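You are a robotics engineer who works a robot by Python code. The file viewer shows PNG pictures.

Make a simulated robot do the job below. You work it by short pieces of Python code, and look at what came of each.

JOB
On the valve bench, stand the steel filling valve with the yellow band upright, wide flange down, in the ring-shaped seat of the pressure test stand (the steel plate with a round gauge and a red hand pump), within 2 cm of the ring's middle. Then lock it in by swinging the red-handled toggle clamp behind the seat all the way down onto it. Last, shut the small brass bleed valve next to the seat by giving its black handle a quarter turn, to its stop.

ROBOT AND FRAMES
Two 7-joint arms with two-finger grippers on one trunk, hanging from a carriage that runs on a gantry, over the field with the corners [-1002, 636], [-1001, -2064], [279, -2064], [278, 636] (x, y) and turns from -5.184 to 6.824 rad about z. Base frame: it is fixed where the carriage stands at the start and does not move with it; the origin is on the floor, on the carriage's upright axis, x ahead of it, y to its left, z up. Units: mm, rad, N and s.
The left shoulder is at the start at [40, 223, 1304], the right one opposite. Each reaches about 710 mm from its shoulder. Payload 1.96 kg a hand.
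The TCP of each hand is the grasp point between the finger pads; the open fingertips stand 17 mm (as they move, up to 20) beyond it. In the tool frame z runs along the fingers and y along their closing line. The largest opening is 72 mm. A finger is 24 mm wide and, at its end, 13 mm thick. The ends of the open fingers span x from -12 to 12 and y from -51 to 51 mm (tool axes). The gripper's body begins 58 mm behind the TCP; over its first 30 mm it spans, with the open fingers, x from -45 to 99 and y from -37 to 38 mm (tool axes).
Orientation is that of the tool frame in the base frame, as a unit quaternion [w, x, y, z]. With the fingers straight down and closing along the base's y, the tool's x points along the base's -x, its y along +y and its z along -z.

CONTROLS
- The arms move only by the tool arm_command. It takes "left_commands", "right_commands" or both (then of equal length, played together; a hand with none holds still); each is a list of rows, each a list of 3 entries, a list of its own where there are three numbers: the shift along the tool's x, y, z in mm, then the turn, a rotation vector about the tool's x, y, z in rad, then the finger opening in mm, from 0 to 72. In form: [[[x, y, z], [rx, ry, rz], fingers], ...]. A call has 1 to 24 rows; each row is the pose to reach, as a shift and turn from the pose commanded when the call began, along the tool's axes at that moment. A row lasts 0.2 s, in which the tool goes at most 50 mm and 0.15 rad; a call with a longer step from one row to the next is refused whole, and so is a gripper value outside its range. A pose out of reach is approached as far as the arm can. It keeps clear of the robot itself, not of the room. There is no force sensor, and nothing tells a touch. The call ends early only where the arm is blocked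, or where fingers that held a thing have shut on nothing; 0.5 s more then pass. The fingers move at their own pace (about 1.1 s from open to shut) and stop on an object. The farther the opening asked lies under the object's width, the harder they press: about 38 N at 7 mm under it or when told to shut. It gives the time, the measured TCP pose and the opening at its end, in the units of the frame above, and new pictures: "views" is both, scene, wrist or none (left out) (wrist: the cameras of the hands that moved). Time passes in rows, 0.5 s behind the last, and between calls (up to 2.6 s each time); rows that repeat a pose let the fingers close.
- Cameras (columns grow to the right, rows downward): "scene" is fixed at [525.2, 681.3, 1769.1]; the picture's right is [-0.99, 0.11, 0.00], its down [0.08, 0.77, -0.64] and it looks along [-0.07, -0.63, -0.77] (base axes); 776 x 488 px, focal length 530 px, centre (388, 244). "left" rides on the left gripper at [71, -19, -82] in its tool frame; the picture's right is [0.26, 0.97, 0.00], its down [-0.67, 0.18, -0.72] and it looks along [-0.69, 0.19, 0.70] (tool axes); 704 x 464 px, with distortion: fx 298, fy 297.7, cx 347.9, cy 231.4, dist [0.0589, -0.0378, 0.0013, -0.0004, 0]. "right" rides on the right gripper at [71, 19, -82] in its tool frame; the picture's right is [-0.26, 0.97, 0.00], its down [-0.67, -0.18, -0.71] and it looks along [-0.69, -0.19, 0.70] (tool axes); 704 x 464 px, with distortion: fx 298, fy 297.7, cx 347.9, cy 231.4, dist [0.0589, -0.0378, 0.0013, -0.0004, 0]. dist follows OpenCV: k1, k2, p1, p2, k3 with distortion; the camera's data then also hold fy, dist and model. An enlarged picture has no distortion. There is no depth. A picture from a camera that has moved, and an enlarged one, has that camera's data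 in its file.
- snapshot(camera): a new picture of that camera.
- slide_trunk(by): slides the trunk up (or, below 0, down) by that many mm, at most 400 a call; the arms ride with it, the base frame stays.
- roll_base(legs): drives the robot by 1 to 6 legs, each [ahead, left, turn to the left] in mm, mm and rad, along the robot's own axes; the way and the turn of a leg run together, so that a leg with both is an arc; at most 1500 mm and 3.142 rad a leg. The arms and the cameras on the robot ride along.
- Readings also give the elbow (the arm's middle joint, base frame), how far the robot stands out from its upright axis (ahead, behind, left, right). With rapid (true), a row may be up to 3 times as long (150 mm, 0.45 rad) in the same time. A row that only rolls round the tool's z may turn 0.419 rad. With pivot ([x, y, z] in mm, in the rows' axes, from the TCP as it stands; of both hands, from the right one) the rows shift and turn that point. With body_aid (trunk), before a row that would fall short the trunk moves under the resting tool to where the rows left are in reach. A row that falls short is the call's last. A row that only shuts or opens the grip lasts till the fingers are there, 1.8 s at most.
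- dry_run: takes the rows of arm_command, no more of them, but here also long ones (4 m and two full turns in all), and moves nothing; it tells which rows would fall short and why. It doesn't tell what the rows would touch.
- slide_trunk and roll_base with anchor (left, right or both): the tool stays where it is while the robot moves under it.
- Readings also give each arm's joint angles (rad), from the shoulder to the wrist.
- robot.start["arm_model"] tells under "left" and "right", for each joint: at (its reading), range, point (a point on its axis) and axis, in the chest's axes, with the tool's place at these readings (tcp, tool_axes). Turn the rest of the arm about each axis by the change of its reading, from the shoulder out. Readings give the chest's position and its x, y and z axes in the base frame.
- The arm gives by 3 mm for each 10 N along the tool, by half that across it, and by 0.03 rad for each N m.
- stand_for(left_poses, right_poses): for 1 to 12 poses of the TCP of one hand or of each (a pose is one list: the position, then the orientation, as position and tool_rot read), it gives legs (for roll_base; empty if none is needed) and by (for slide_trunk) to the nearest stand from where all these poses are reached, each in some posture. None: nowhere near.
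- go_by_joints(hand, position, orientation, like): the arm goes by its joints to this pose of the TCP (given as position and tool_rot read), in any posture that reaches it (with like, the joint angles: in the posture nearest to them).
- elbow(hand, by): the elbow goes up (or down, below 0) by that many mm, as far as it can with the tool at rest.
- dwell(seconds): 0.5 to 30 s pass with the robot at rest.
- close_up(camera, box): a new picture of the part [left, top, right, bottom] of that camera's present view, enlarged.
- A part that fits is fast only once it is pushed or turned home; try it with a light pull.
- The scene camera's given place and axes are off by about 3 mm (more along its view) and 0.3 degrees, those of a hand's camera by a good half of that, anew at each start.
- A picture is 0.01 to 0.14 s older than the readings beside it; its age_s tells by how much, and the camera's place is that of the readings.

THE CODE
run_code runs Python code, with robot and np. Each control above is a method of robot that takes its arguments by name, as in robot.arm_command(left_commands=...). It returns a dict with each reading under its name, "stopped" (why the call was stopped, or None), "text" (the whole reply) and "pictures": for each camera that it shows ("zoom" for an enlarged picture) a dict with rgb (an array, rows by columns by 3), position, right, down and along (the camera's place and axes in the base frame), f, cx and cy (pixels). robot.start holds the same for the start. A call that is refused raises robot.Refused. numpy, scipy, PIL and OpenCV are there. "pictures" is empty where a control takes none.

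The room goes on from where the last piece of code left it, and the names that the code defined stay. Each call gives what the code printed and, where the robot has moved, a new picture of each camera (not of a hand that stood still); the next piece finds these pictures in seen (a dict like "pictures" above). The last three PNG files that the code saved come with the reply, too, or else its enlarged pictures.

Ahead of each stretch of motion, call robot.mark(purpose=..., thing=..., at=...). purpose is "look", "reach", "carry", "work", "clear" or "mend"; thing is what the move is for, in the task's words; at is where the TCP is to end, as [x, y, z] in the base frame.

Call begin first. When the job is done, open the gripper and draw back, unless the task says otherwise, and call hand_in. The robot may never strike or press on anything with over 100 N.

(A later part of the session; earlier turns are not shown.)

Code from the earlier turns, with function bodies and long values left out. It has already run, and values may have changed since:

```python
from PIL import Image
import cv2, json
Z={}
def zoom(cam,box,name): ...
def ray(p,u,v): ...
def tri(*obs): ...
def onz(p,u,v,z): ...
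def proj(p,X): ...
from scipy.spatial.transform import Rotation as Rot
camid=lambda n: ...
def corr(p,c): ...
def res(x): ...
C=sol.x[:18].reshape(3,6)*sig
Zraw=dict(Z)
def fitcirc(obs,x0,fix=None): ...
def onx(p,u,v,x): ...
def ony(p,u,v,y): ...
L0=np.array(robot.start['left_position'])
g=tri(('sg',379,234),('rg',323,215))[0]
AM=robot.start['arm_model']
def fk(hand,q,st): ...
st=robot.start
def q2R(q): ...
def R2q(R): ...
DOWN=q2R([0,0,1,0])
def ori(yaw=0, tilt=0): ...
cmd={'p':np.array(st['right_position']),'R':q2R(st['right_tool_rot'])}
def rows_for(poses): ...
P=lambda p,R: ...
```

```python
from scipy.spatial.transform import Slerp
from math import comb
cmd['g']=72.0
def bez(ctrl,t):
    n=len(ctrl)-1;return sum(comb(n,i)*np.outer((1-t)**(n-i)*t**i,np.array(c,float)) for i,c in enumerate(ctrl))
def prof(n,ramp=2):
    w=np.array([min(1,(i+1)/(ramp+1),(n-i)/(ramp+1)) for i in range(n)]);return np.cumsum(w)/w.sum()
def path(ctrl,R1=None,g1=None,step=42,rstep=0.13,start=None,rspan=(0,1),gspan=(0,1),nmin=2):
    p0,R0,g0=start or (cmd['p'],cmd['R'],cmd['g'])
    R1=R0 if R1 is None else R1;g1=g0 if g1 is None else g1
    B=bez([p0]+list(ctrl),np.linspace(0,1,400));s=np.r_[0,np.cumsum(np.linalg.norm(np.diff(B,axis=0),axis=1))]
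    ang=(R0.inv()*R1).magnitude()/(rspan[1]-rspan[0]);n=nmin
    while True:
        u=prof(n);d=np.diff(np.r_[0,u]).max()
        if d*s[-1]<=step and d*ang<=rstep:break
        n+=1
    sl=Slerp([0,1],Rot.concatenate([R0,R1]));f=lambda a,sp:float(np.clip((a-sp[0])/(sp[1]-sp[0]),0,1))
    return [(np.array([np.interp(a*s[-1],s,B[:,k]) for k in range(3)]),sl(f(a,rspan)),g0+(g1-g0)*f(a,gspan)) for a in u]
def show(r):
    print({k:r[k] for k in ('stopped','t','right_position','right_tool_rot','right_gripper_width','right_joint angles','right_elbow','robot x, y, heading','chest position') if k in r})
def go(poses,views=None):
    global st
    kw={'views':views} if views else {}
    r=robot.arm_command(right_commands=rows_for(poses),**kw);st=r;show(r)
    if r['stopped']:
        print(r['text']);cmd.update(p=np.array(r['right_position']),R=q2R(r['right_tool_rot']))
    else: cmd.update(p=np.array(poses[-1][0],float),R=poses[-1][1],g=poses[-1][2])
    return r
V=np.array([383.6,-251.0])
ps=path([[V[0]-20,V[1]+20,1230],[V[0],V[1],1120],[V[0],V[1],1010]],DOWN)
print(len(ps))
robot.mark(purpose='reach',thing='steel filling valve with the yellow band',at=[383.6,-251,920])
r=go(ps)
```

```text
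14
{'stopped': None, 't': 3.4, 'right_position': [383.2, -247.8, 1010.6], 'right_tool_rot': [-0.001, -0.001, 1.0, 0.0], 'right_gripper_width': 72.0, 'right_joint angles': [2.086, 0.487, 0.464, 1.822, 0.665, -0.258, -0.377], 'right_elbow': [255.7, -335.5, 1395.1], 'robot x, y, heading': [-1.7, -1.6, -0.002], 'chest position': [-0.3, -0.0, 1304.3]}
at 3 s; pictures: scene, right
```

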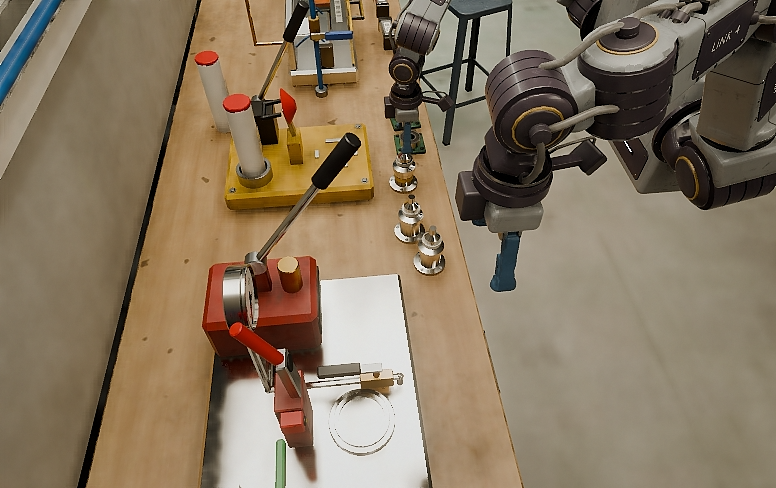

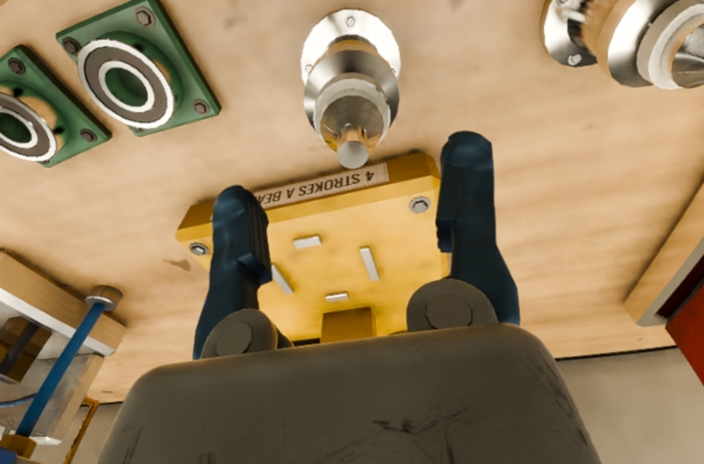

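```python
r=robot.snapshot(camera='right');print(r['text'])
zoom('right',[280,0,420,180],'rv3')
zoom('scene',[370,110,440,200],'sv3')
Zraw['sv3']=Z['sv3'];Z['sv3']=corr(Z['sv3'],C[0])
def circ(c,r,n=60):
    a=np.linspace(0,2*np.pi,n);return np.c_[c[0]+r*np.cos(a),c[1]+r*np.sin(a),np.full(n,c[2])]
def overlay(name,curves,out=None):
    im=Z[name]['rgb'].copy()
    for c in curves:
        for u,v in proj(name,c):cv2.circle(im,(int(round(u)),int(round(v))),1,(0,255,0),-1)
    Image.fromarray(im).save((out or name)+'.png')
vm=lambda x,y,z0:[circ([x,y,z0+8],34.2),circ([x,y,z0+62.4],27),circ([x,y,z0+82],20.2),circ([x,y,z0+116.7],7,20)]
overlay('rv3',vm(383.6,-251,853.8))
```

```text
taken
rv3 {'position': array([ 312.2, -228.7, 1091.4]), 'right': array([2.621e-01, 9.650e-01, 2.000e-04]), 'down': array([ 0.6754, -0.1835,  0.7143]), 'along': array([ 0.6893, -0.1871, -0.6999]), 'f': 779.8, 'cx': 346.4, 'cy': 594.9, 'age_s': 0.023, 'rgb': (461, 704, 3)}
sv3 {'position': array([ 525.2,  681.3, 1769.1]), 'right': array([-0.9944,  0.1059,  0.    ]), 'down': array([ 0.0817,  0.7677, -0.6355]), 'along': array([-0.0673, -0.632 , -0.7721]), 'f': 2874.3, 'cx': 295.8, 'cy': 726.6, 'age_s': 0.034, 'rgb': (488, 776, 3)}
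at 3 s; pictures: sv3.png, rv3.png
```

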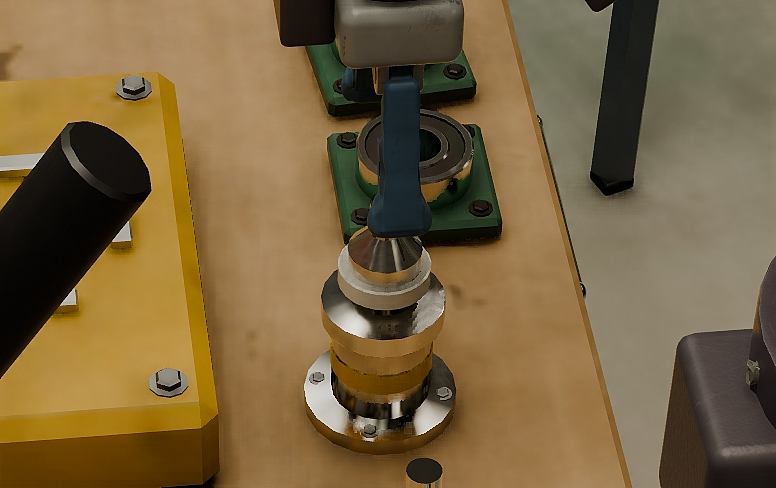

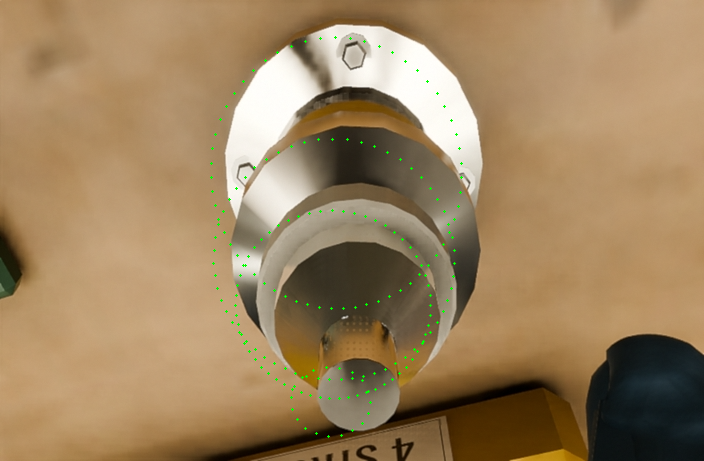

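```python
tcp=np.array(st['right_position'])
print(fitcirc([('rv3',225,158),('rv3',483,158),('rv3',353,24),('rv3',262,61),('rv3',447,62)],[384,-250,862,34.2],{3:34.2})[0][:3]-tcp)
print(fitcirc([('rv3',232,250),('rv3',480,250),('rv3',355,125),('rv3',268,162),('rv3',443,162),('rv3',462,312),('rv3',250,315)],[384,-250,916,27],{3:27})[0][:3]-tcp)
print(onz('rv3',359,394,970.5)-tcp, onz('rv3',356,248,916.2)-tcp)
```

```text
[  -2.2    2.5 -143.4]
[ -1.5   2.3 -91.2]
[  0.1   2.1 -40.1] [ -3.5   3.  -94.4]
at 3 s; pictures: none, as the robot has not moved
```

```python
G=cmd['p']+[-0.5,1.5,-90]
ps=path([G+[0,0,70],G],step=25)
ps+=[(G,DOWN,40)]
r=go(ps)
zoom('scene',[365,120,445,205],'sv4')
```

```text
{'stopped': None, 't': 6.3, 'right_position': [382.0, -249.6, 920.3], 'right_tool_rot': [-0.001, -0.001, 1.0, 0.001], 'right_gripper_width': 55.0, 'right_joint angles': [1.792, 0.422, 0.442, 1.628, 0.527, -0.154, -0.401], 'right_elbow': [281.4, -321.1, 1333.6], 'robot x, y, heading': [-1.7, -1.6, -0.002], 'chest position': [-0.3, 0.1, 1304.2]}
sv4 {'position': array([ 525.2,  681.3, 1769.1]), 'right': array([-0.9944,  0.1059,  0.    ]), 'down': array([ 0.0817,  0.7677, -0.6355]), 'along': array([-0.0673, -0.632 , -0.7721]), 'f': 3043.4, 'cx': 290.4, 'cy': 711.9, 'age_s': 0.025, 'rgb': (488, 776, 3)}
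at 6 s; pictures: scene, right, sv4.png
```

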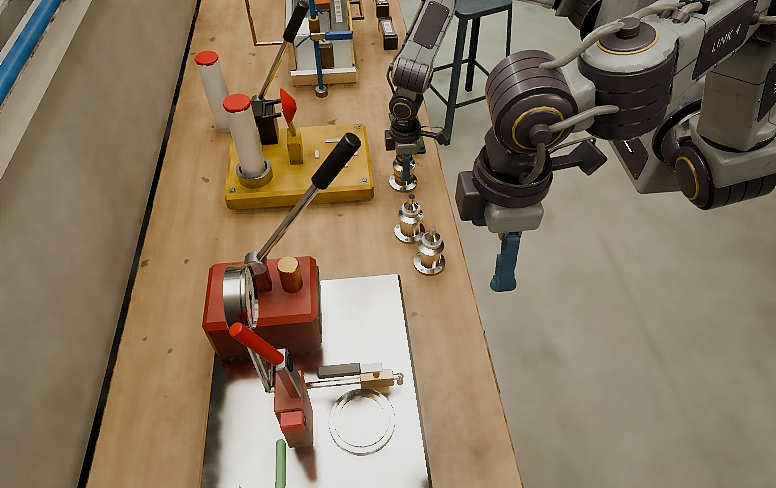

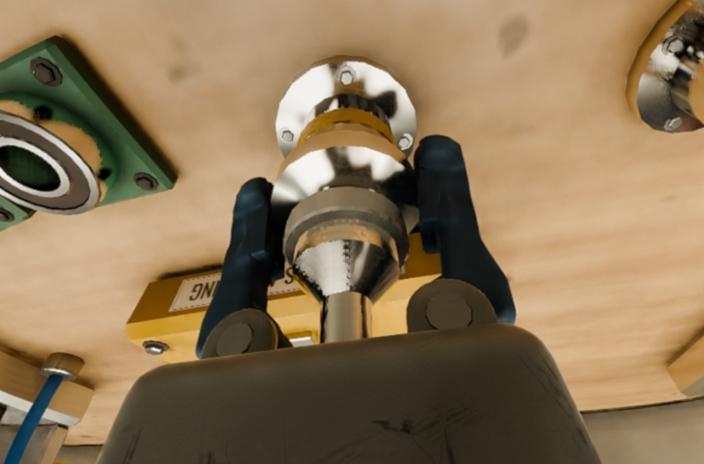

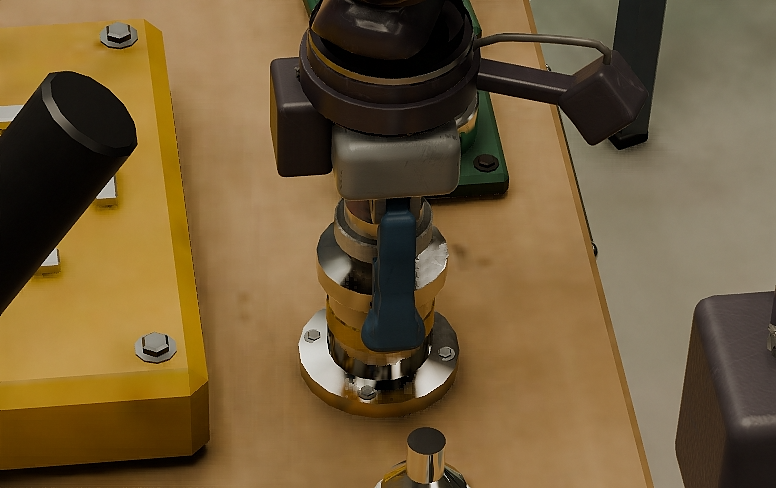

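```python
zoom('right',[255,40,455,260],'rgrip')
grip_st=st
robot.mark(purpose='carry',thing='steel filling valve with the yellow band',at=[530,346,959])
p=cmd['p'].copy()
r=go(path([p+[0,0,80],p+[0,10,140],[360,-178,1075]],step=38))
if r['stopped'] is None and r['right_gripper_width']>50:
    before=np.array(r['right_position'])
    r=robot.roll_base(legs=[[90,520,0]]);st=r;print(r['text'])
```

```text
rgrip {'position': array([ 311.3, -229.9, 1001.4]), 'right': array([0.2628, 0.9649, 0.001 ]), 'down': array([ 0.6751, -0.1846,  0.7142]), 'along': array([ 0.6893, -0.1869, -0.6999]), 'f': 631.7, 'cx': 337.0, 'cy': 400.1, 'age_s': 0.048, 'rgb': (461, 704, 3)}
{'stopped': None, 't': 8.2, 'right_position': [359.3, -176.2, 1074.9], 'right_tool_rot': [-0.001, -0.001, 1.0, 0.0], 'right_gripper_width': 55.0, 'right_joint angles': [2.257, 0.384, 0.637, 2.002, 0.763, -0.342, -0.117], 'right_elbow': [247.5, -307.9, 1443.9], 'robot x, y, heading': [-1.7, -1.6, -0.002], 'chest position': [-0.5, 0.1, 1304.8]}
t: 11.3
left_position: [472.2, 852.7, 1340.1]
left_tool_rot: [-0.001, 0.004, 1.0, 0.001]
left_gripper_width: 72.2
left_joint angles: [2.85, -0.002, -0.585, 1.536, -0.663, -1.307, 0.08]
left_elbow: [230.7, 747.5, 1548.8]
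right_position: [449.6, 331.6, 1076.1]
right_tool_rot: [-0.001, 0.004, 1.0, 0.0]
right_gripper_width: 55.0
right_joint angles: [2.257, 0.384, 0.639, 2.002, 0.763, -0.34, -0.117]
right_elbow: [335.4, 204.9, 1444.8]
trunk travel left (down, up): [-627.0, 213.0]
robot x, y, heading: [95.0, 511.4, -0.008]
stands out: [421.0, 94.0, 396.0, 373.0]
chest position: [92.2, 511.8, 1304.0]
chest axes: [[1.0, -0.0092, -0.0002], [0.0092, 1.0, -0.0001], [0.0002, 0.0001, 1.0]]
at 11 s; pictures: scene, right, left, rgrip.png
```

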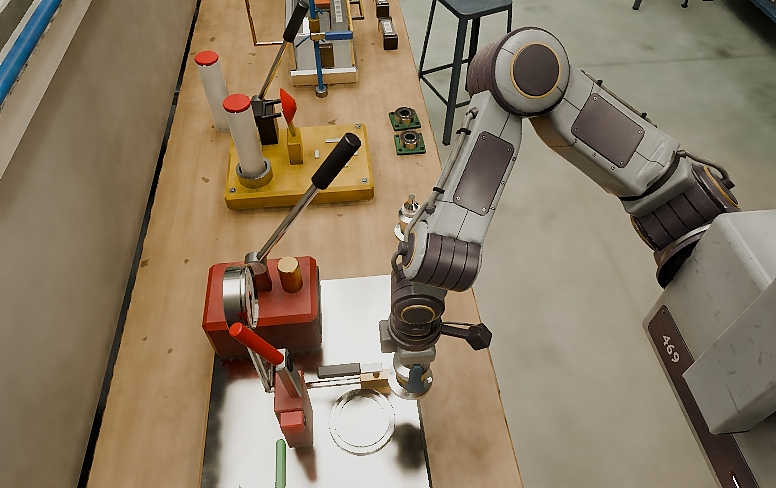

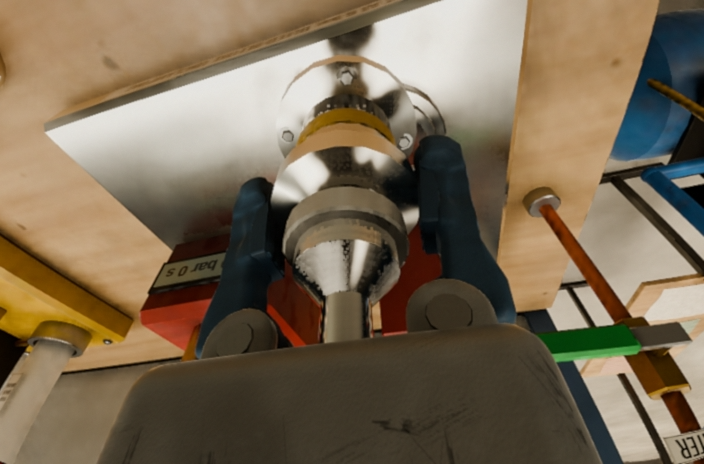

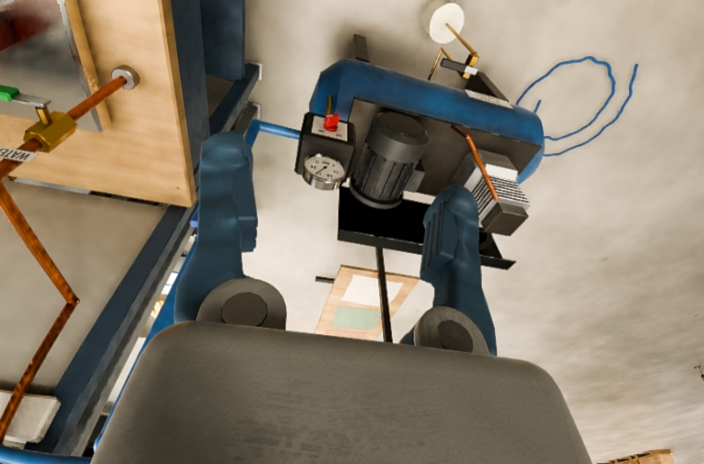

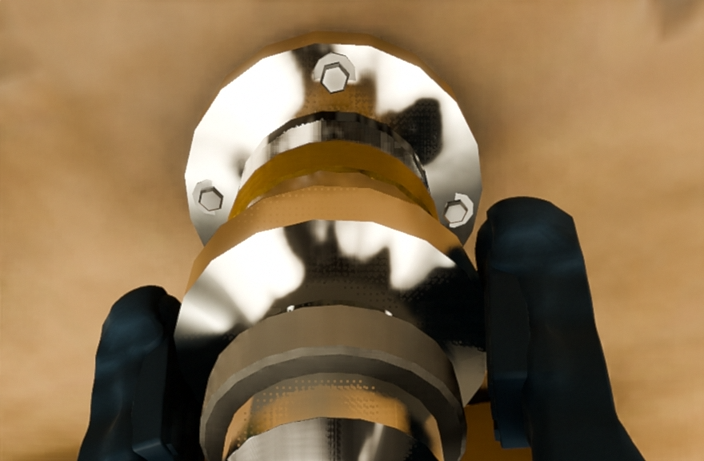

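```python
cmd.update(p=np.array(st['right_position']),R=q2R(st['right_tool_rot']))
print('stain',tri(('sv',128,243),('rv',256,220)))
def zs(box,name):
    r=robot.close_up(camera='scene',box=box);Zraw[name]=r['pictures']['zoom'];Z[name]=corr(Zraw[name],C[0]);Image.fromarray(Z[name]['rgb']).save(name+'.png')
def zr(box,name,cam='right'):
    r=robot.close_up(camera=cam,box=box);Z[name]=r['pictures']['zoom'];Image.fromarray(Z[name]['rgb']).save(name+'.png')
zs([320,340,450,465],'s5')
tcp=np.array(st['right_position'])
overlay('s5',vm(tcp[0],tcp[1],tcp[2]-66.5)[:2]+[circ([530.3,346.4,905],55),circ([530.3,346.4,892],55),circ([530.3,346.4,892],41)])
zr([20,70,160,180],'r5')
zr([255,40,455,260],'r5b')
```

```text
stain (array([ 486. , -277. ,  673.7]), [73.6, 73.6])
at 11 s; pictures: s5.png, r5.png, r5b.png
```

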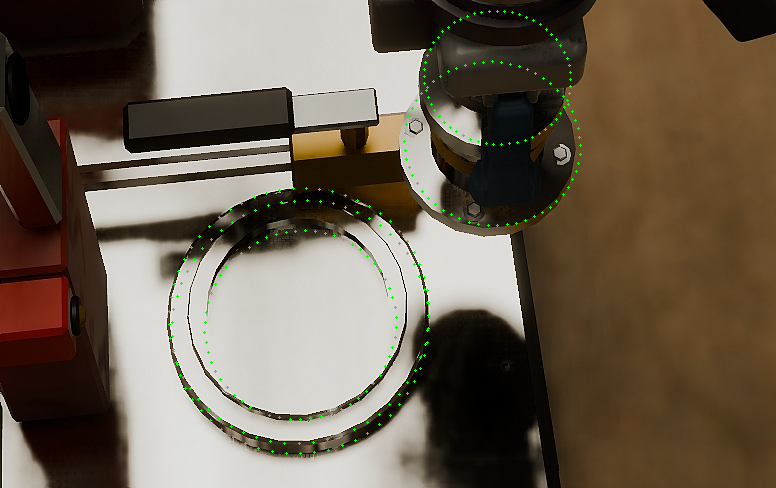

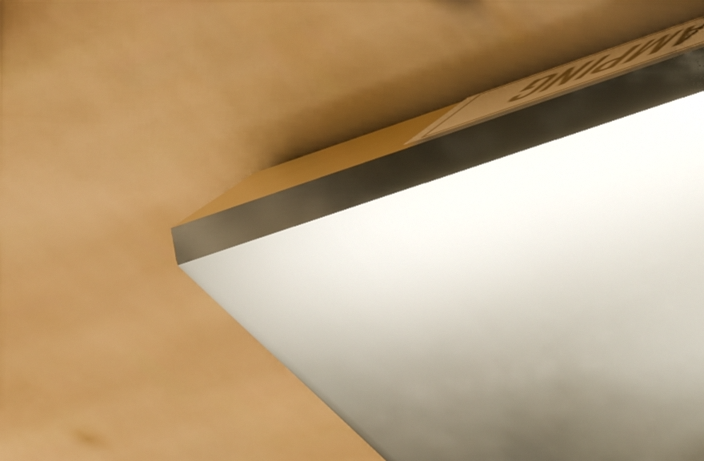

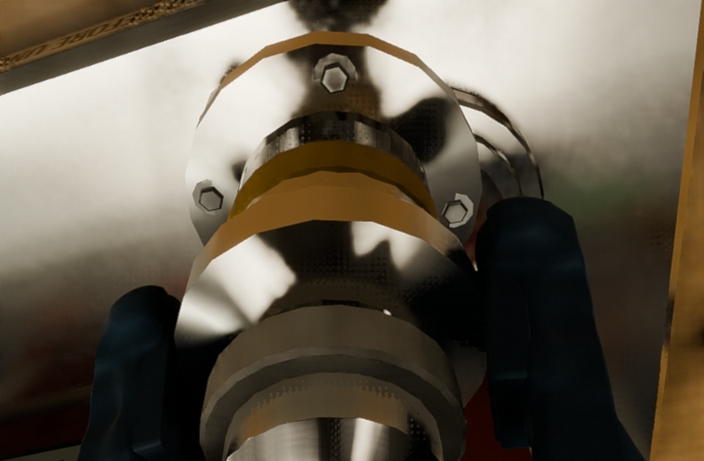

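```python
print('plate corner',tri(('sv',314,437),('r5',178,265)),tri(('sv',314,437),('rlabel',7,318)),tri(('r5',178,265),('rlabel',7,318)))
c2=tri(('sv',323,441),('r5',171,228));print('chamfer corner',c2)
print('bottom',ony('r5',255,172,c2[0][1]),onx('r5',255,172,c2[0][0]))
print('flange in hand',fitcirc([('rgrip',185,185),('rgrip',481,190),('rgrip',340,43),('rgrip',229,89),('rgrip',436,79),('rgrip',197,130),('rgrip',470,130)],[384,-250,862,34.2],{3:34.2})[0][:3]-np.array(grip_st['right_position']))
print('flange bottom',onx('rgrip',333,31,383-33))
print('post base',tri(('sb2',177,425),('ls',386,365)), onx('ls',386,365,610), onx('ls',295,346,610))
print('bolts now',tri(('s5',561,153),('r5b',334,79)),tri(('s5',474,208),('r5b',456,212)))
```

```text
plate corner (array([435. ,  50.4, 896.8]), [1.6, 1.6]) (array([435.6,  49.4, 893.2]), [0.4, 0.4]) (array([433.6,  49.3, 897.2]), [0.2, 0.2])
chamfer corner (array([429.1,  49.1, 889.9]), [1.5, 1.5])
bottom [427.7  49.1 862.3] [429.1  40.4 853.8]
flange in hand [  0.3  -0.2 -55.3]
flange bottom [ 350.  -241.1  853.9]
post base (array([614.1, 376.3, 892.7]), [0.1, 0.1]) [610.  375.7 899.5] [610.  318.6 902.7]
bolts now (array([ 424. ,  339.2, 1018. ]), [0.4, 0.4]) (array([ 460.3,  358.7, 1019.3]), [0.0, 0.0])
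at 11 s; pictures: none, as the robot has not moved
```

```python
T=np.array([529,346,959.0])
ps=path([[T[0],T[1],1076],[T[0],T[1],1060],[T[0],T[1],1030],[T[0],T[1],978]],DOWN,step=30)
ps+=[(T+[0,0,dz],DOWN,40) for dz in (10,4,0)]
r=go(ps)
zs([300,340,440,470],'s6')
zr([255,40,455,260],'r6')
```

```text
{'stopped': 'stopped in row 11 (right hand): the arm was blocked; the commanded pose is now the measured one', 't': 14.0, 'right_position': [528.6, 346.3, 977.2], 'right_tool_rot': [0.001, 0.001, 1.0, 0.005], 'right_gripper_width': 55.2, 'right_joint angles': [1.864, 0.164, 0.55, 1.44, 0.614, -0.398, -0.251], 'right_elbow': [385.7, 258.8, 1354.6], 'robot x, y, heading': [95.3, 511.8, -0.008], 'chest position': [92.2, 511.4, 1303.6]}
t: 14.0
left_position: [470.7, 853.6, 1340.1]
left_tool_rot: [-0.002, 0.004, 1.0, 0.001]
left_gripper_width: 72.2
left_joint angles: [2.85, 0.0, -0.585, 1.534, -0.663, -1.311, 0.082]
left_elbow: [232.8, 748.8, 1548.5]
right_position: [528.6, 346.3, 977.2]
right_tool_rot: [0.001, 0.001, 1.0, 0.005]
right_gripper_width: 55.2
right_joint angles: [1.864, 0.164, 0.55, 1.44, 0.614, -0.398, -0.251]
right_elbow: [385.7, 258.8, 1354.6]
right joints allow a turn about the tool's z of: [3.84, -3.491]
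trunk travel left (down, up): [-628.0, 212.0]
robot x, y, heading: [95.3, 511.8, -0.008]
stands out: [482.0, 94.0, 396.0, 318.0]
chest position: [92.2, 511.4, 1303.6]
chest axes: [[1.0, -0.0089, -0.0007], [0.0089, 1.0, -0.0004], [0.0007, 0.0003, 1.0]]
stopped in row 11 (right hand): the arm was blocked; the commanded pose is now the measured one
at 14 s; pictures: scene, right, s6.png, r6.png
```

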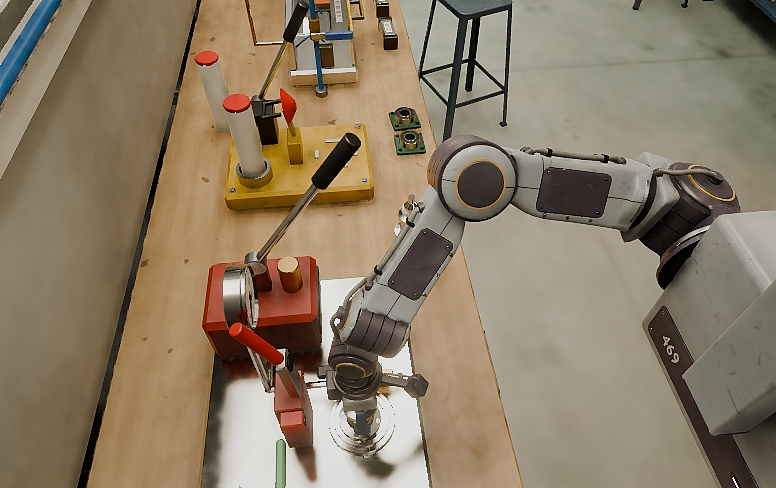

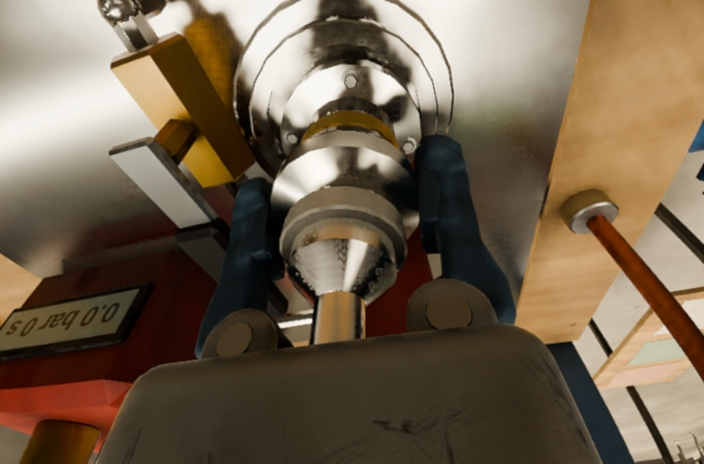

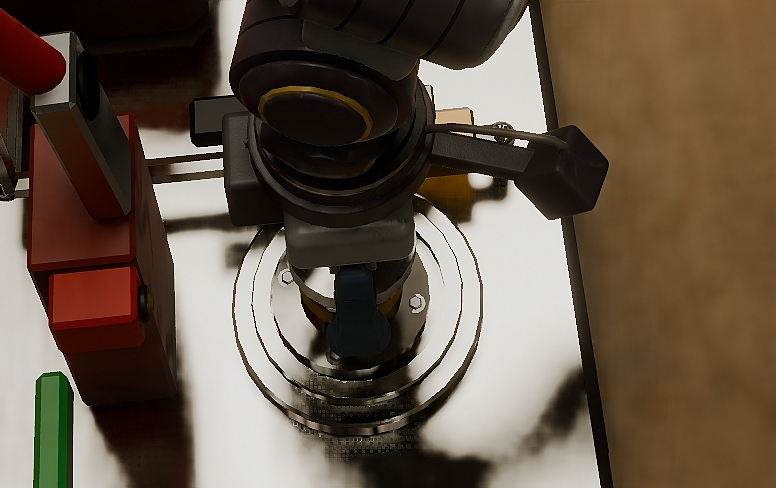

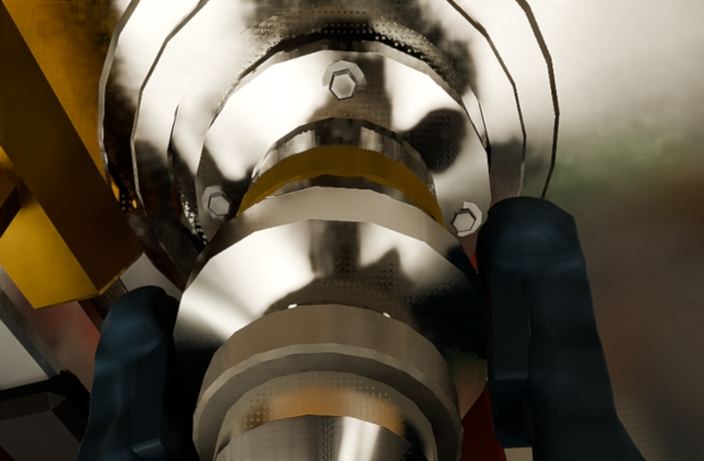

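```python
print(len(ps),[p[0].round(1).tolist() for p in ps])
zr([215,0,475,200],'r7')
zs([322,385,402,462],'s7')
zr([90,0,330,330],'r7b')
```

```text
11 [[458.3, 333.2, 1076.0], [475.6, 336.3, 1075.2], [501.2, 341.0, 1071.0], [522.1, 344.7, 1056.3], [528.3, 345.9, 1030.9], [529.0, 346.0, 1004.4], [529.0, 346.0, 986.8], [529.0, 346.0, 978.0], [529.0, 346.0, 969.0], [529.0, 346.0, 963.0], [529.0, 346.0, 959.0]]
at 14 s; pictures: r7.png, s7.png, r7b.png
```

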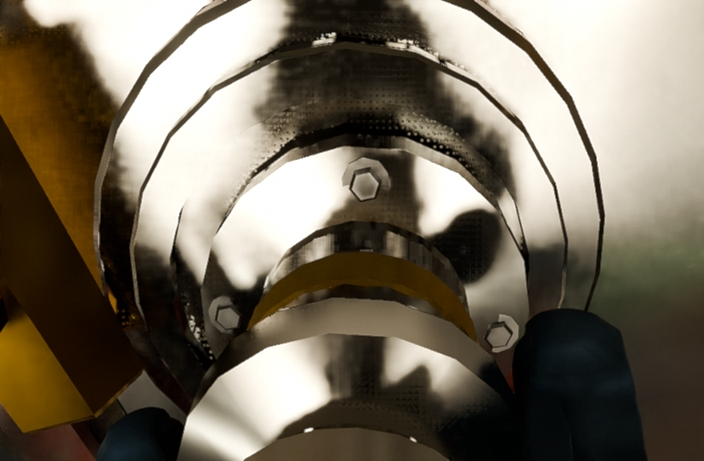

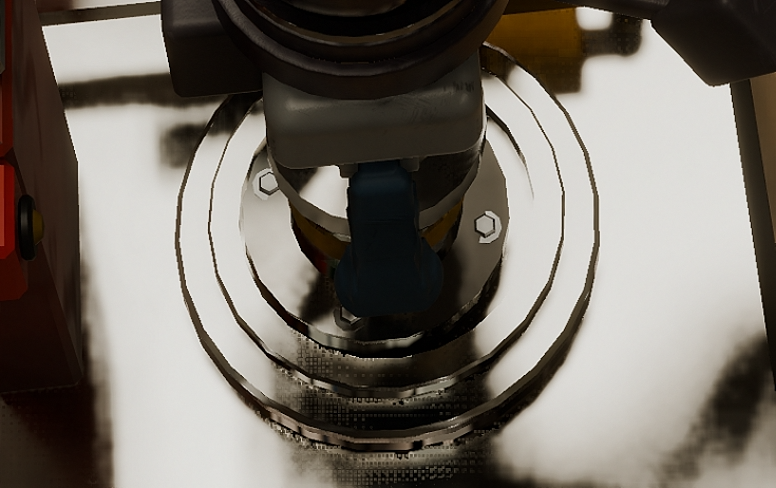

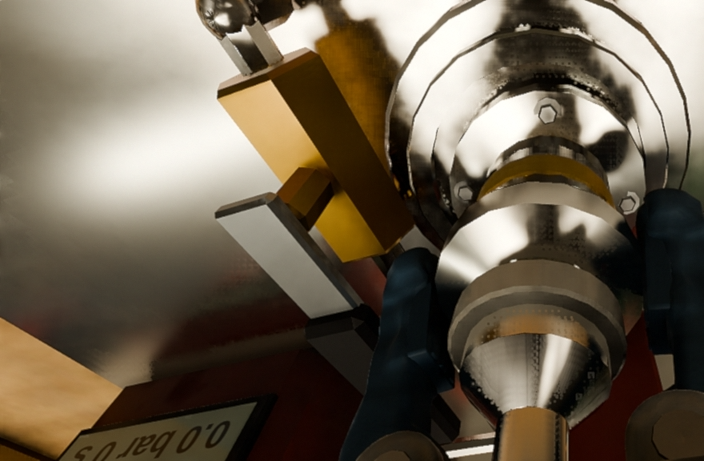

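```python
print('ring outer top',fitcirc([('s7',181,230),('s7',593,228),('s7',392,437),('s7',270,400),('s7',527,374),('s7',545,97),('s7',219,108),('r7',103,190),('r7',599,215),('r7',152,72),('r7',563,98),('r7',473,14),('r7',215,15),('r7',590,285),('r7',101,255)],[528,346,903,55]))
print('ring inner top',fitcirc([('s7',208,228),('s7',565,222),('s7',390,398),('s7',280,360),('s7',520,338),('s7',525,115),('r7',133,220),('r7',568,240),('r7',350,42),('r7',210,88),('r7',525,127)],[528,346,903,45]))
print('ring inner bottom',fitcirc([('r7',176,250),('r7',183,205),('r7',525,235),('r7',512,200),('sb2',293,312),('sb2',498,290),('sb2',400,204),('sb2',322,240),('sb2',465,226)],[528,346,895,41]))
print('flange top',fitcirc([('s7',241,215),('s7',509,212),('s7',375,343),('s7',275,297),('s7',470,303),('s7',495,155),('r7',202,290),('r7',529,290),('r7',365,145),('r7',246,193),('r7',478,190)],[528,346,915,34]))
print('bolts',tri(('s7',486,224),('r7',364,186)),tri(('s7',267,182),('r7',227,318)))
print('bleed steel',tri(('sb2',486,57),('r7b',217,218)),tri(('sb2',488,93),('r7b',267,203)),tri(('sb2',569,113),('r7b',226,5)))
```

```text
ring outer top (array([530.5, 345.1, 902.6,  55.3]), array([-1. , -1.7,  0.9, -0.3, -0.9, -2.8, -0.2,  1. ,  0.6,  1. ,  0.5,
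        0.2,  1. ,  0.3,  1.5]))
ring inner top (array([530.5, 345.4, 905.9,  47.1]), array([-0.2, -1. ,  0.2, -1.1,  0.1, -2.6,  2.1,  1.1,  0. ,  0.9,  0.3]))
ring inner bottom (array([530.2, 345. , 905.6,  39.1]), array([ 0.4,  0.7,  0.7, -0.1, -0.1, -1.2,  0.1, -0.5,  0.1]))
flange top (array([533.3, 347.3, 915.9,  34.9]), array([ 0.1, -0.6, -0.1, -0.8, -0.1, -1.3,  0.7,  1. ,  0.5,  0.6,  0.1]))
bolts (array([505.7, 354.7, 916.4]), [0.2, 0.2]) (array([566.1, 293.6, 823.5]), [6.0, 6.0])
bleed steel (array([489. , 281. , 972.6]), [1.4, 1.4]) (array([489.5, 294.1, 971. ]), [1.8, 1.8]) (array([457. , 283.6, 923.8]), [1.7, 1.7])
at 14 s; pictures: none, as the robot has not moved
```

```python
print('W disc',fitcirc([('r7',103,190),('r7',599,215),('r7',152,72),('r7',563,98),('r7',473,14),('r7',215,15),('r7',594,285),('r7',101,255)],[528,346,903,54],{3:54}))
print('W ring',fitcirc([('r7',138,220),('r7',565,240),('r7',350,50),('r7',214,92),('r7',522,130),('r7',455,72),('r7',145,320),('r7',561,295)],[528,346,903,46],{3:46}))
print('W ring in',fitcirc([('r7',174,250),('r7',181,208),('r7',525,235),('r7',513,200),('r7',172,300)],[528,346,903,38.5],{3:38.5}))
print('W flange',fitcirc([('r7',202,290),('r7',529,290),('r7',365,145),('r7',246,193),('r7',478,190),('r7',215,238),('r7',515,235)],[528,346,915,34.3],{3:34.3}))
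print('S disc',fitcirc([('s7',181,230),('s7',593,228),('s7',392,437),('s7',270,400),('s7',527,374),('s7',545,97),('s7',219,108)],[528,346,903,55],{2:903}))
print('S ring',fitcirc([('s7',211,228),('s7',562,222),('s7',390,390),('s7',283,355),('s7',517,334),('s7',523,117),('s7',232,140)],[528,346,909,45],{2:909}))
print('S flange',fitcirc([('s7',241,215),('s7',509,212),('s7',375,343),('s7',275,297),('s7',470,303),('s7',495,155)],[528,346,919,34],{2:919}))
print(onz('s7',392,437,903),ony('s7',392,451,onz('s7',392,437,903)[1]),ony('s7',390,398,onz('s7',390,390,909)[1]))
```

```text
W disc (array([527.8, 345.6, 909.8,  54. ]), array([-0.3, -0.2,  0.1, -0. , -0.2,  0.3,  0.2,  0. ]))
W ring (array([528.4, 345.5, 914.5,  46. ]), array([-0.2,  0. , -0.4,  0.1,  0.1,  0.3,  0.1, -0.1]))
W ring in (array([528.6, 345.3, 915.3,  38.5]), array([-0.5,  0.3, -0. ,  0. ,  0.2]))
W flange (array([530.6, 348. , 922. ,  34.3]), array([-0.1,  0.1,  0.1,  0.2, -0.4, -0. ,  0.1]))
S disc (array([ 531.3,  346.3, 2006.1,   54.2]), array([-0.7,  0. ,  0.9, -0.6, -0.1, -0.4,  0.9]))
S ring (array([ 530.9,  346.6, 2016.5,   45.2]), array([ 0.3,  0.5, -0.1, -1.1,  0.9, -1.2,  0.7]))
S flange (array([ 533.4,  349. , 2034.4,   34.1]), array([ 0.5,  0.2,  0. , -0.6,  0.3, -0.4]))
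[534.  401.3 903. ] [534.4 401.3 892.4] [533.7 391.7 903.2]
at 14 s; pictures: none, as the robot has not moved
```

```python
p=cmd['p'].copy()
robot.mark(purpose='carry',thing='steel filling valve with the yellow band',at=(p+[-2.3,-2.5,-6]).tolist())
r=go([(p+[-2.3,-2.5,-1],cmd['R'],40),(p+[-2.3,-2.5,-4],cmd['R'],40),(p+[-2.3,-2.5,-6],cmd['R'],40)])
zr([215,0,475,200],'r8')
zs([322,385,402,462],'s8')
```

```text
{'stopped': None, 't': 14.9, 'right_position': [528.6, 345.2, 976.9], 'right_tool_rot': [0.006, 0.0, 1.0, 0.011], 'right_gripper_width': 55.2, 'right_joint angles': [1.864, 0.18, 0.548, 1.459, 0.597, -0.374, -0.257], 'right_elbow': [386.0, 256.1, 1357.3], 'robot x, y, heading': [95.1, 511.9, -0.008], 'chest position': [92.6, 511.6, 1303.9]}
at 15 s; pictures: scene, r8.png, s8.png
```

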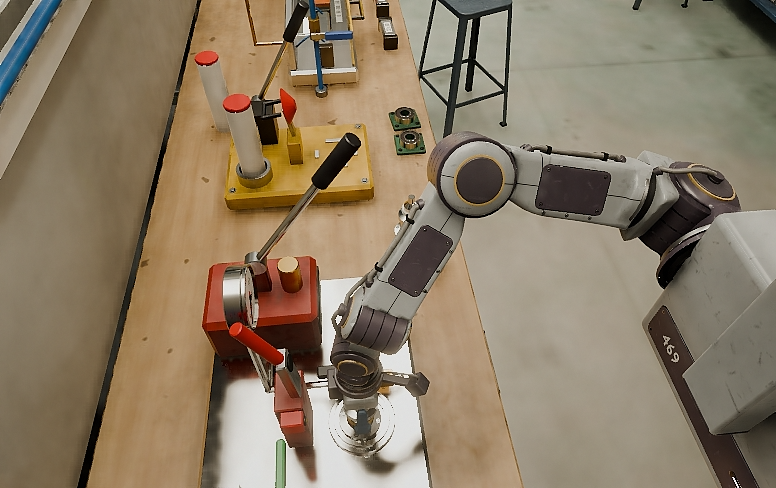

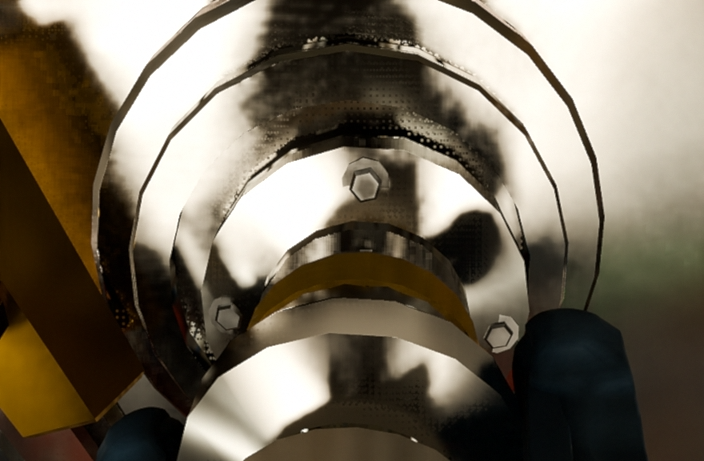

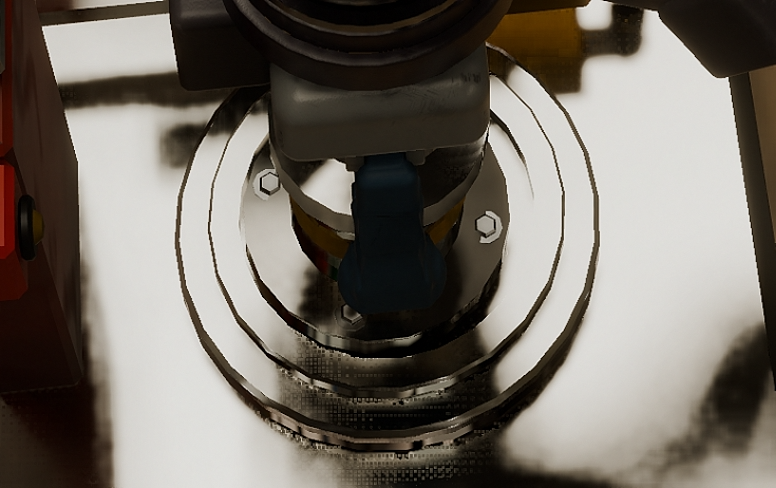

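```python
zt=np.array([-0.022,-0.033,-1]);zt/=np.linalg.norm(zt)
ax=np.cross([0,0,-1],zt);RV=Rot.from_rotvec(ax/np.linalg.norm(ax)*np.arcsin(np.linalg.norm(ax)))*DOWN
print(RV.apply([0,0,1]))
robot.mark(purpose='mend',thing='steel filling valve with the yellow band',at=[528.3,345.4,971])
r=go([([527.5,345,980],cmd['R'],40),([528.3,345.4,980.5],RV,40)])
zr([215,0,475,200],'r9')
zs([322,385,402,462],'s9')
```

```text
[-0.02198272 -0.03297408 -0.99921443]
{'stopped': None, 't': 15.9, 'right_position': [528.4, 346.5, 981.0], 'right_tool_rot': [-0.007, 0.0, 1.0, -0.012], 'right_gripper_width': 55.2, 'right_joint angles': [1.869, 0.129, 0.539, 1.419, 0.642, -0.429, -0.246], 'right_elbow': [386.5, 268.8, 1358.4], 'robot x, y, heading': [95.1, 511.9, -0.008], 'chest position': [92.3, 512.0, 1303.6]}
at 16 s; pictures: scene, right, r9.png, s9.png
```

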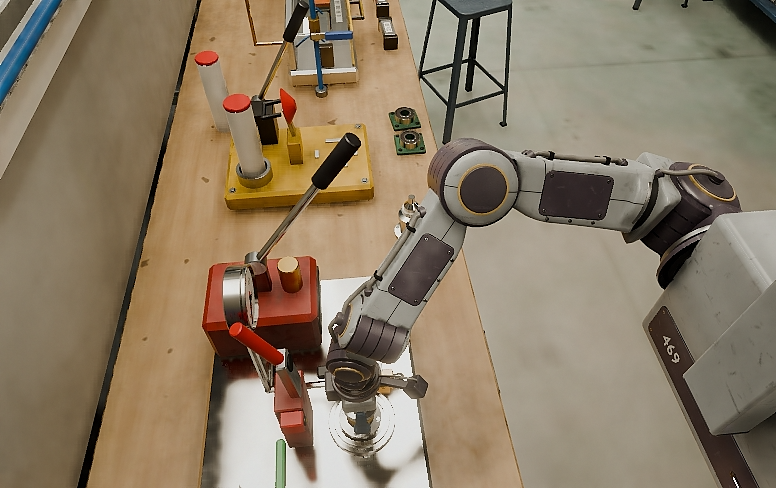

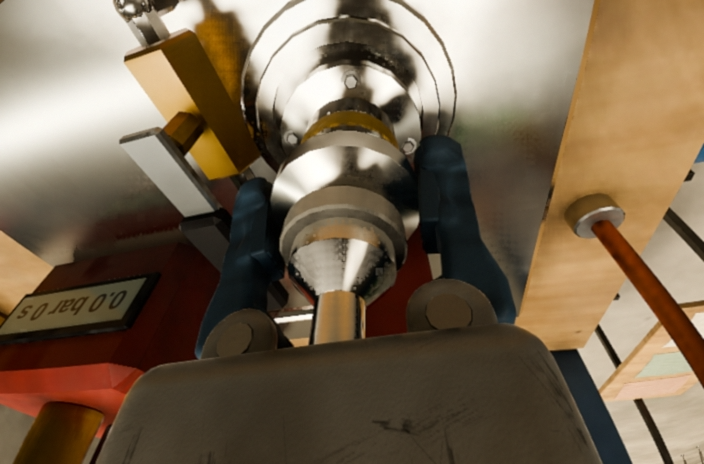

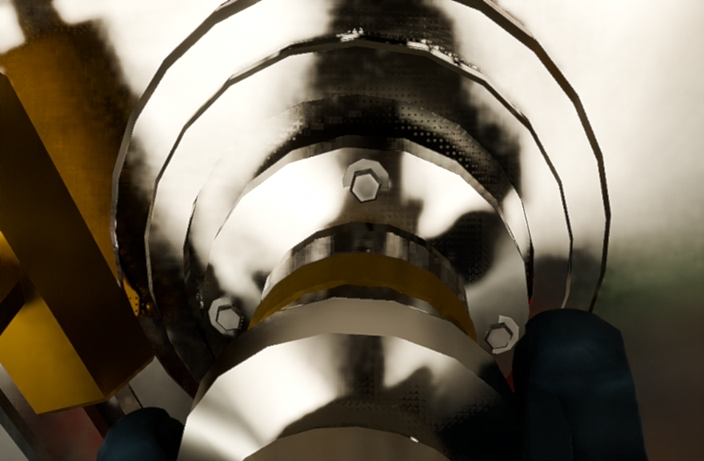

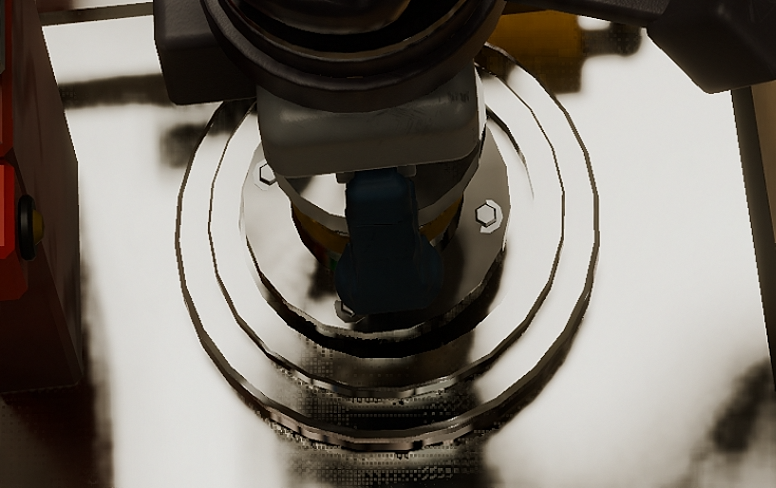

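```python
print('W disc',fitcirc([('r9',118,190),('r9',604,215),('r9',165,72),('r9',573,101),('r9',483,14),('r9',226,13),('r9',598,285),('r9',117,250)],[528,346,903,54],{3:54}))
print('W ring',fitcirc([('r9',152,220),('r9',569,240),('r9',360,49),('r9',228,88),('r9',527,130),('r9',460,70),('r9',157,315),('r9',564,295)],[528,346,903,46],{3:46}))
print('W flange',fitcirc([('r9',203,290),('r9',530,290),('r9',366,147),('r9',247,194),('r9',479,191),('r9',216,239),('r9',516,236)],[528,346,915,34.3],{3:34.3}))
print('S flange',fitcirc([('s9',243,205),('s9',510,203),('s9',376,333),('s9',276,287),('s9',471,293),('s9',496,146)],[528,346,923,34],{2:923}))
print(onz('s9',486,214,925),onz('s7',486,224,921))
```

```text
W disc (array([528.6, 344.9, 908.9,  54. ]), array([-0.2, -0.2, -0. ,  0.1, -0.3,  0.4,  0.2,  0.1]))
W ring (array([529.5, 344.5, 914. ,  46. ]), array([-0.5,  0. , -0.3,  0.1,  0. ,  0.4,  0.4, -0.2]))
W flange (array([531. , 346.2, 925.7,  34.3]), array([-0. , -0. ,  0. ,  0.1, -0.2, -0. ,  0.2]))
S flange (array([ 532.9,  348.2, 2041.7,   33.9]), array([ 0.4,  0.2,  0. , -0.5,  0.3, -0.4]))
[505.5 355.6 925. ] [505.7 356.7 921. ]
at 16 s; pictures: none, as the robot has not moved
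```

```python
p=cmd['p']+[-2.2,-1.7,0]
robot.mark(purpose='carry',thing='steel filling valve with the yellow band',at=[p[0],p[1],971.5])
r=go([([p[0],p[1],z],RV,40) for z in (980,977,974,971.5)])
zr([215,0,475,200],'r10')
zs([322,385,402,462],'s10')
```

```text
{'stopped': None, 't': 17.0, 'right_position': [526.0, 347.1, 973.0], 'right_tool_rot': [-0.007, -0.001, 1.0, -0.012], 'right_gripper_width': 55.2, 'right_joint angles': [1.852, 0.131, 0.534, 1.419, 0.632, -0.414, -0.246], 'right_elbow': [386.0, 268.2, 1350.7], 'robot x, y, heading': [95.1, 511.9, -0.008], 'chest position': [92.4, 512.1, 1303.7]}
at 17 s; pictures: scene, right, r10.png, s10.png
```

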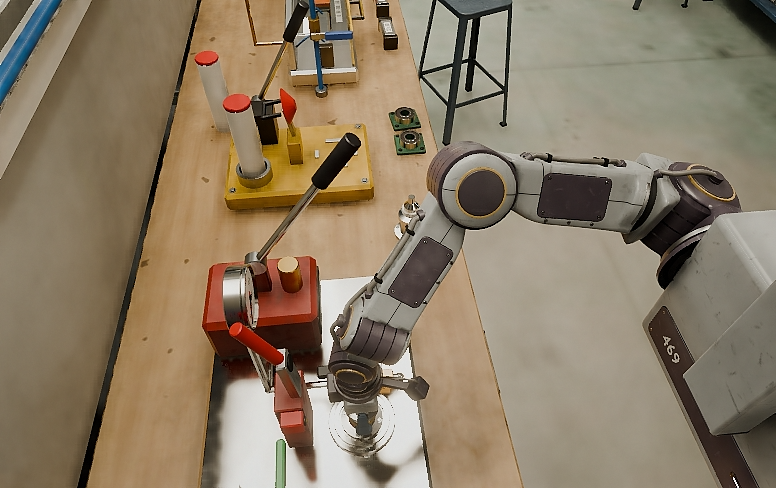

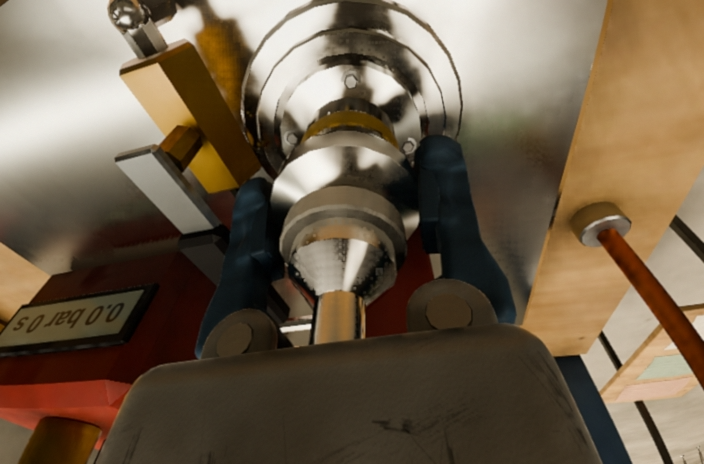

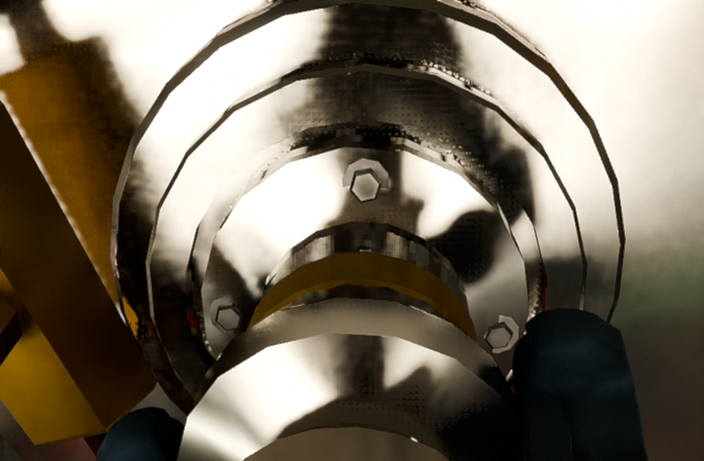

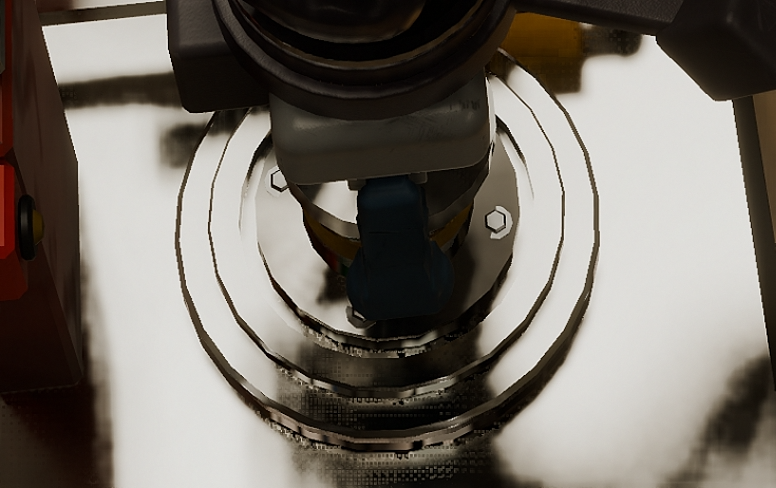

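```python
p=cmd['p'].copy()
PRE=np.array([598,346,1180.0])
a=[(p,RV,62)]
up=[(np.array([527.5,345.5,z]),DOWN if z>990 else RV,62) for z in (981,1000,1030,1064)]
b=path([[530,346,1140],[550,346,1180],PRE],ori(0,15),42,start=up[-1],step=40)
print(robot.dry_run(right_commands=rows_for(a+up+b))['text'])
robot.mark(purpose='clear',thing='steel filling valve with the yellow band',at=[527.5,345.5,1064])
r=go(a)
zs([322,385,402,462],'s11')
print(r['right_gripper_width'])
if r['stopped'] is None and r['right_gripper_width']>59:
    robot.mark(purpose='reach',thing='red-handled toggle clamp',at=[638.5,346.5,1178.6])
    r=go(up+b[1:])
    zs([300,350,420,465],'s12')
```

```text
every row is in reach
{'stopped': None, 't': 17.5, 'right_position': [524.7, 346.5, 971.8], 'right_tool_rot': [-0.008, -0.001, 1.0, -0.012], 'right_gripper_width': 61.5, 'right_joint angles': [1.848, 0.129, 0.534, 1.415, 0.63, -0.414, -0.246], 'right_elbow': [389.5, 265.9, 1351.3], 'robot x, y, heading': [95.1, 511.9, -0.008], 'chest position': [92.5, 512.0, 1303.7]}
61.5
{'stopped': None, 't': 19.8, 'right_position': [596.7, 345.7, 1182.8], 'right_tool_rot': [0.132, -0.001, 0.991, 0.003], 'right_gripper_width': 43.8, 'right_joint angles': [2.337, 0.171, 0.578, 1.449, 0.709, -0.592, -0.293], 'right_elbow': [332.0, 256.5, 1468.1], 'robot x, y, heading': [95.1, 511.9, -0.008], 'chest position': [92.6, 512.0, 1303.7]}
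at 20 s; pictures: scene, right, s11.png, s12.png
```

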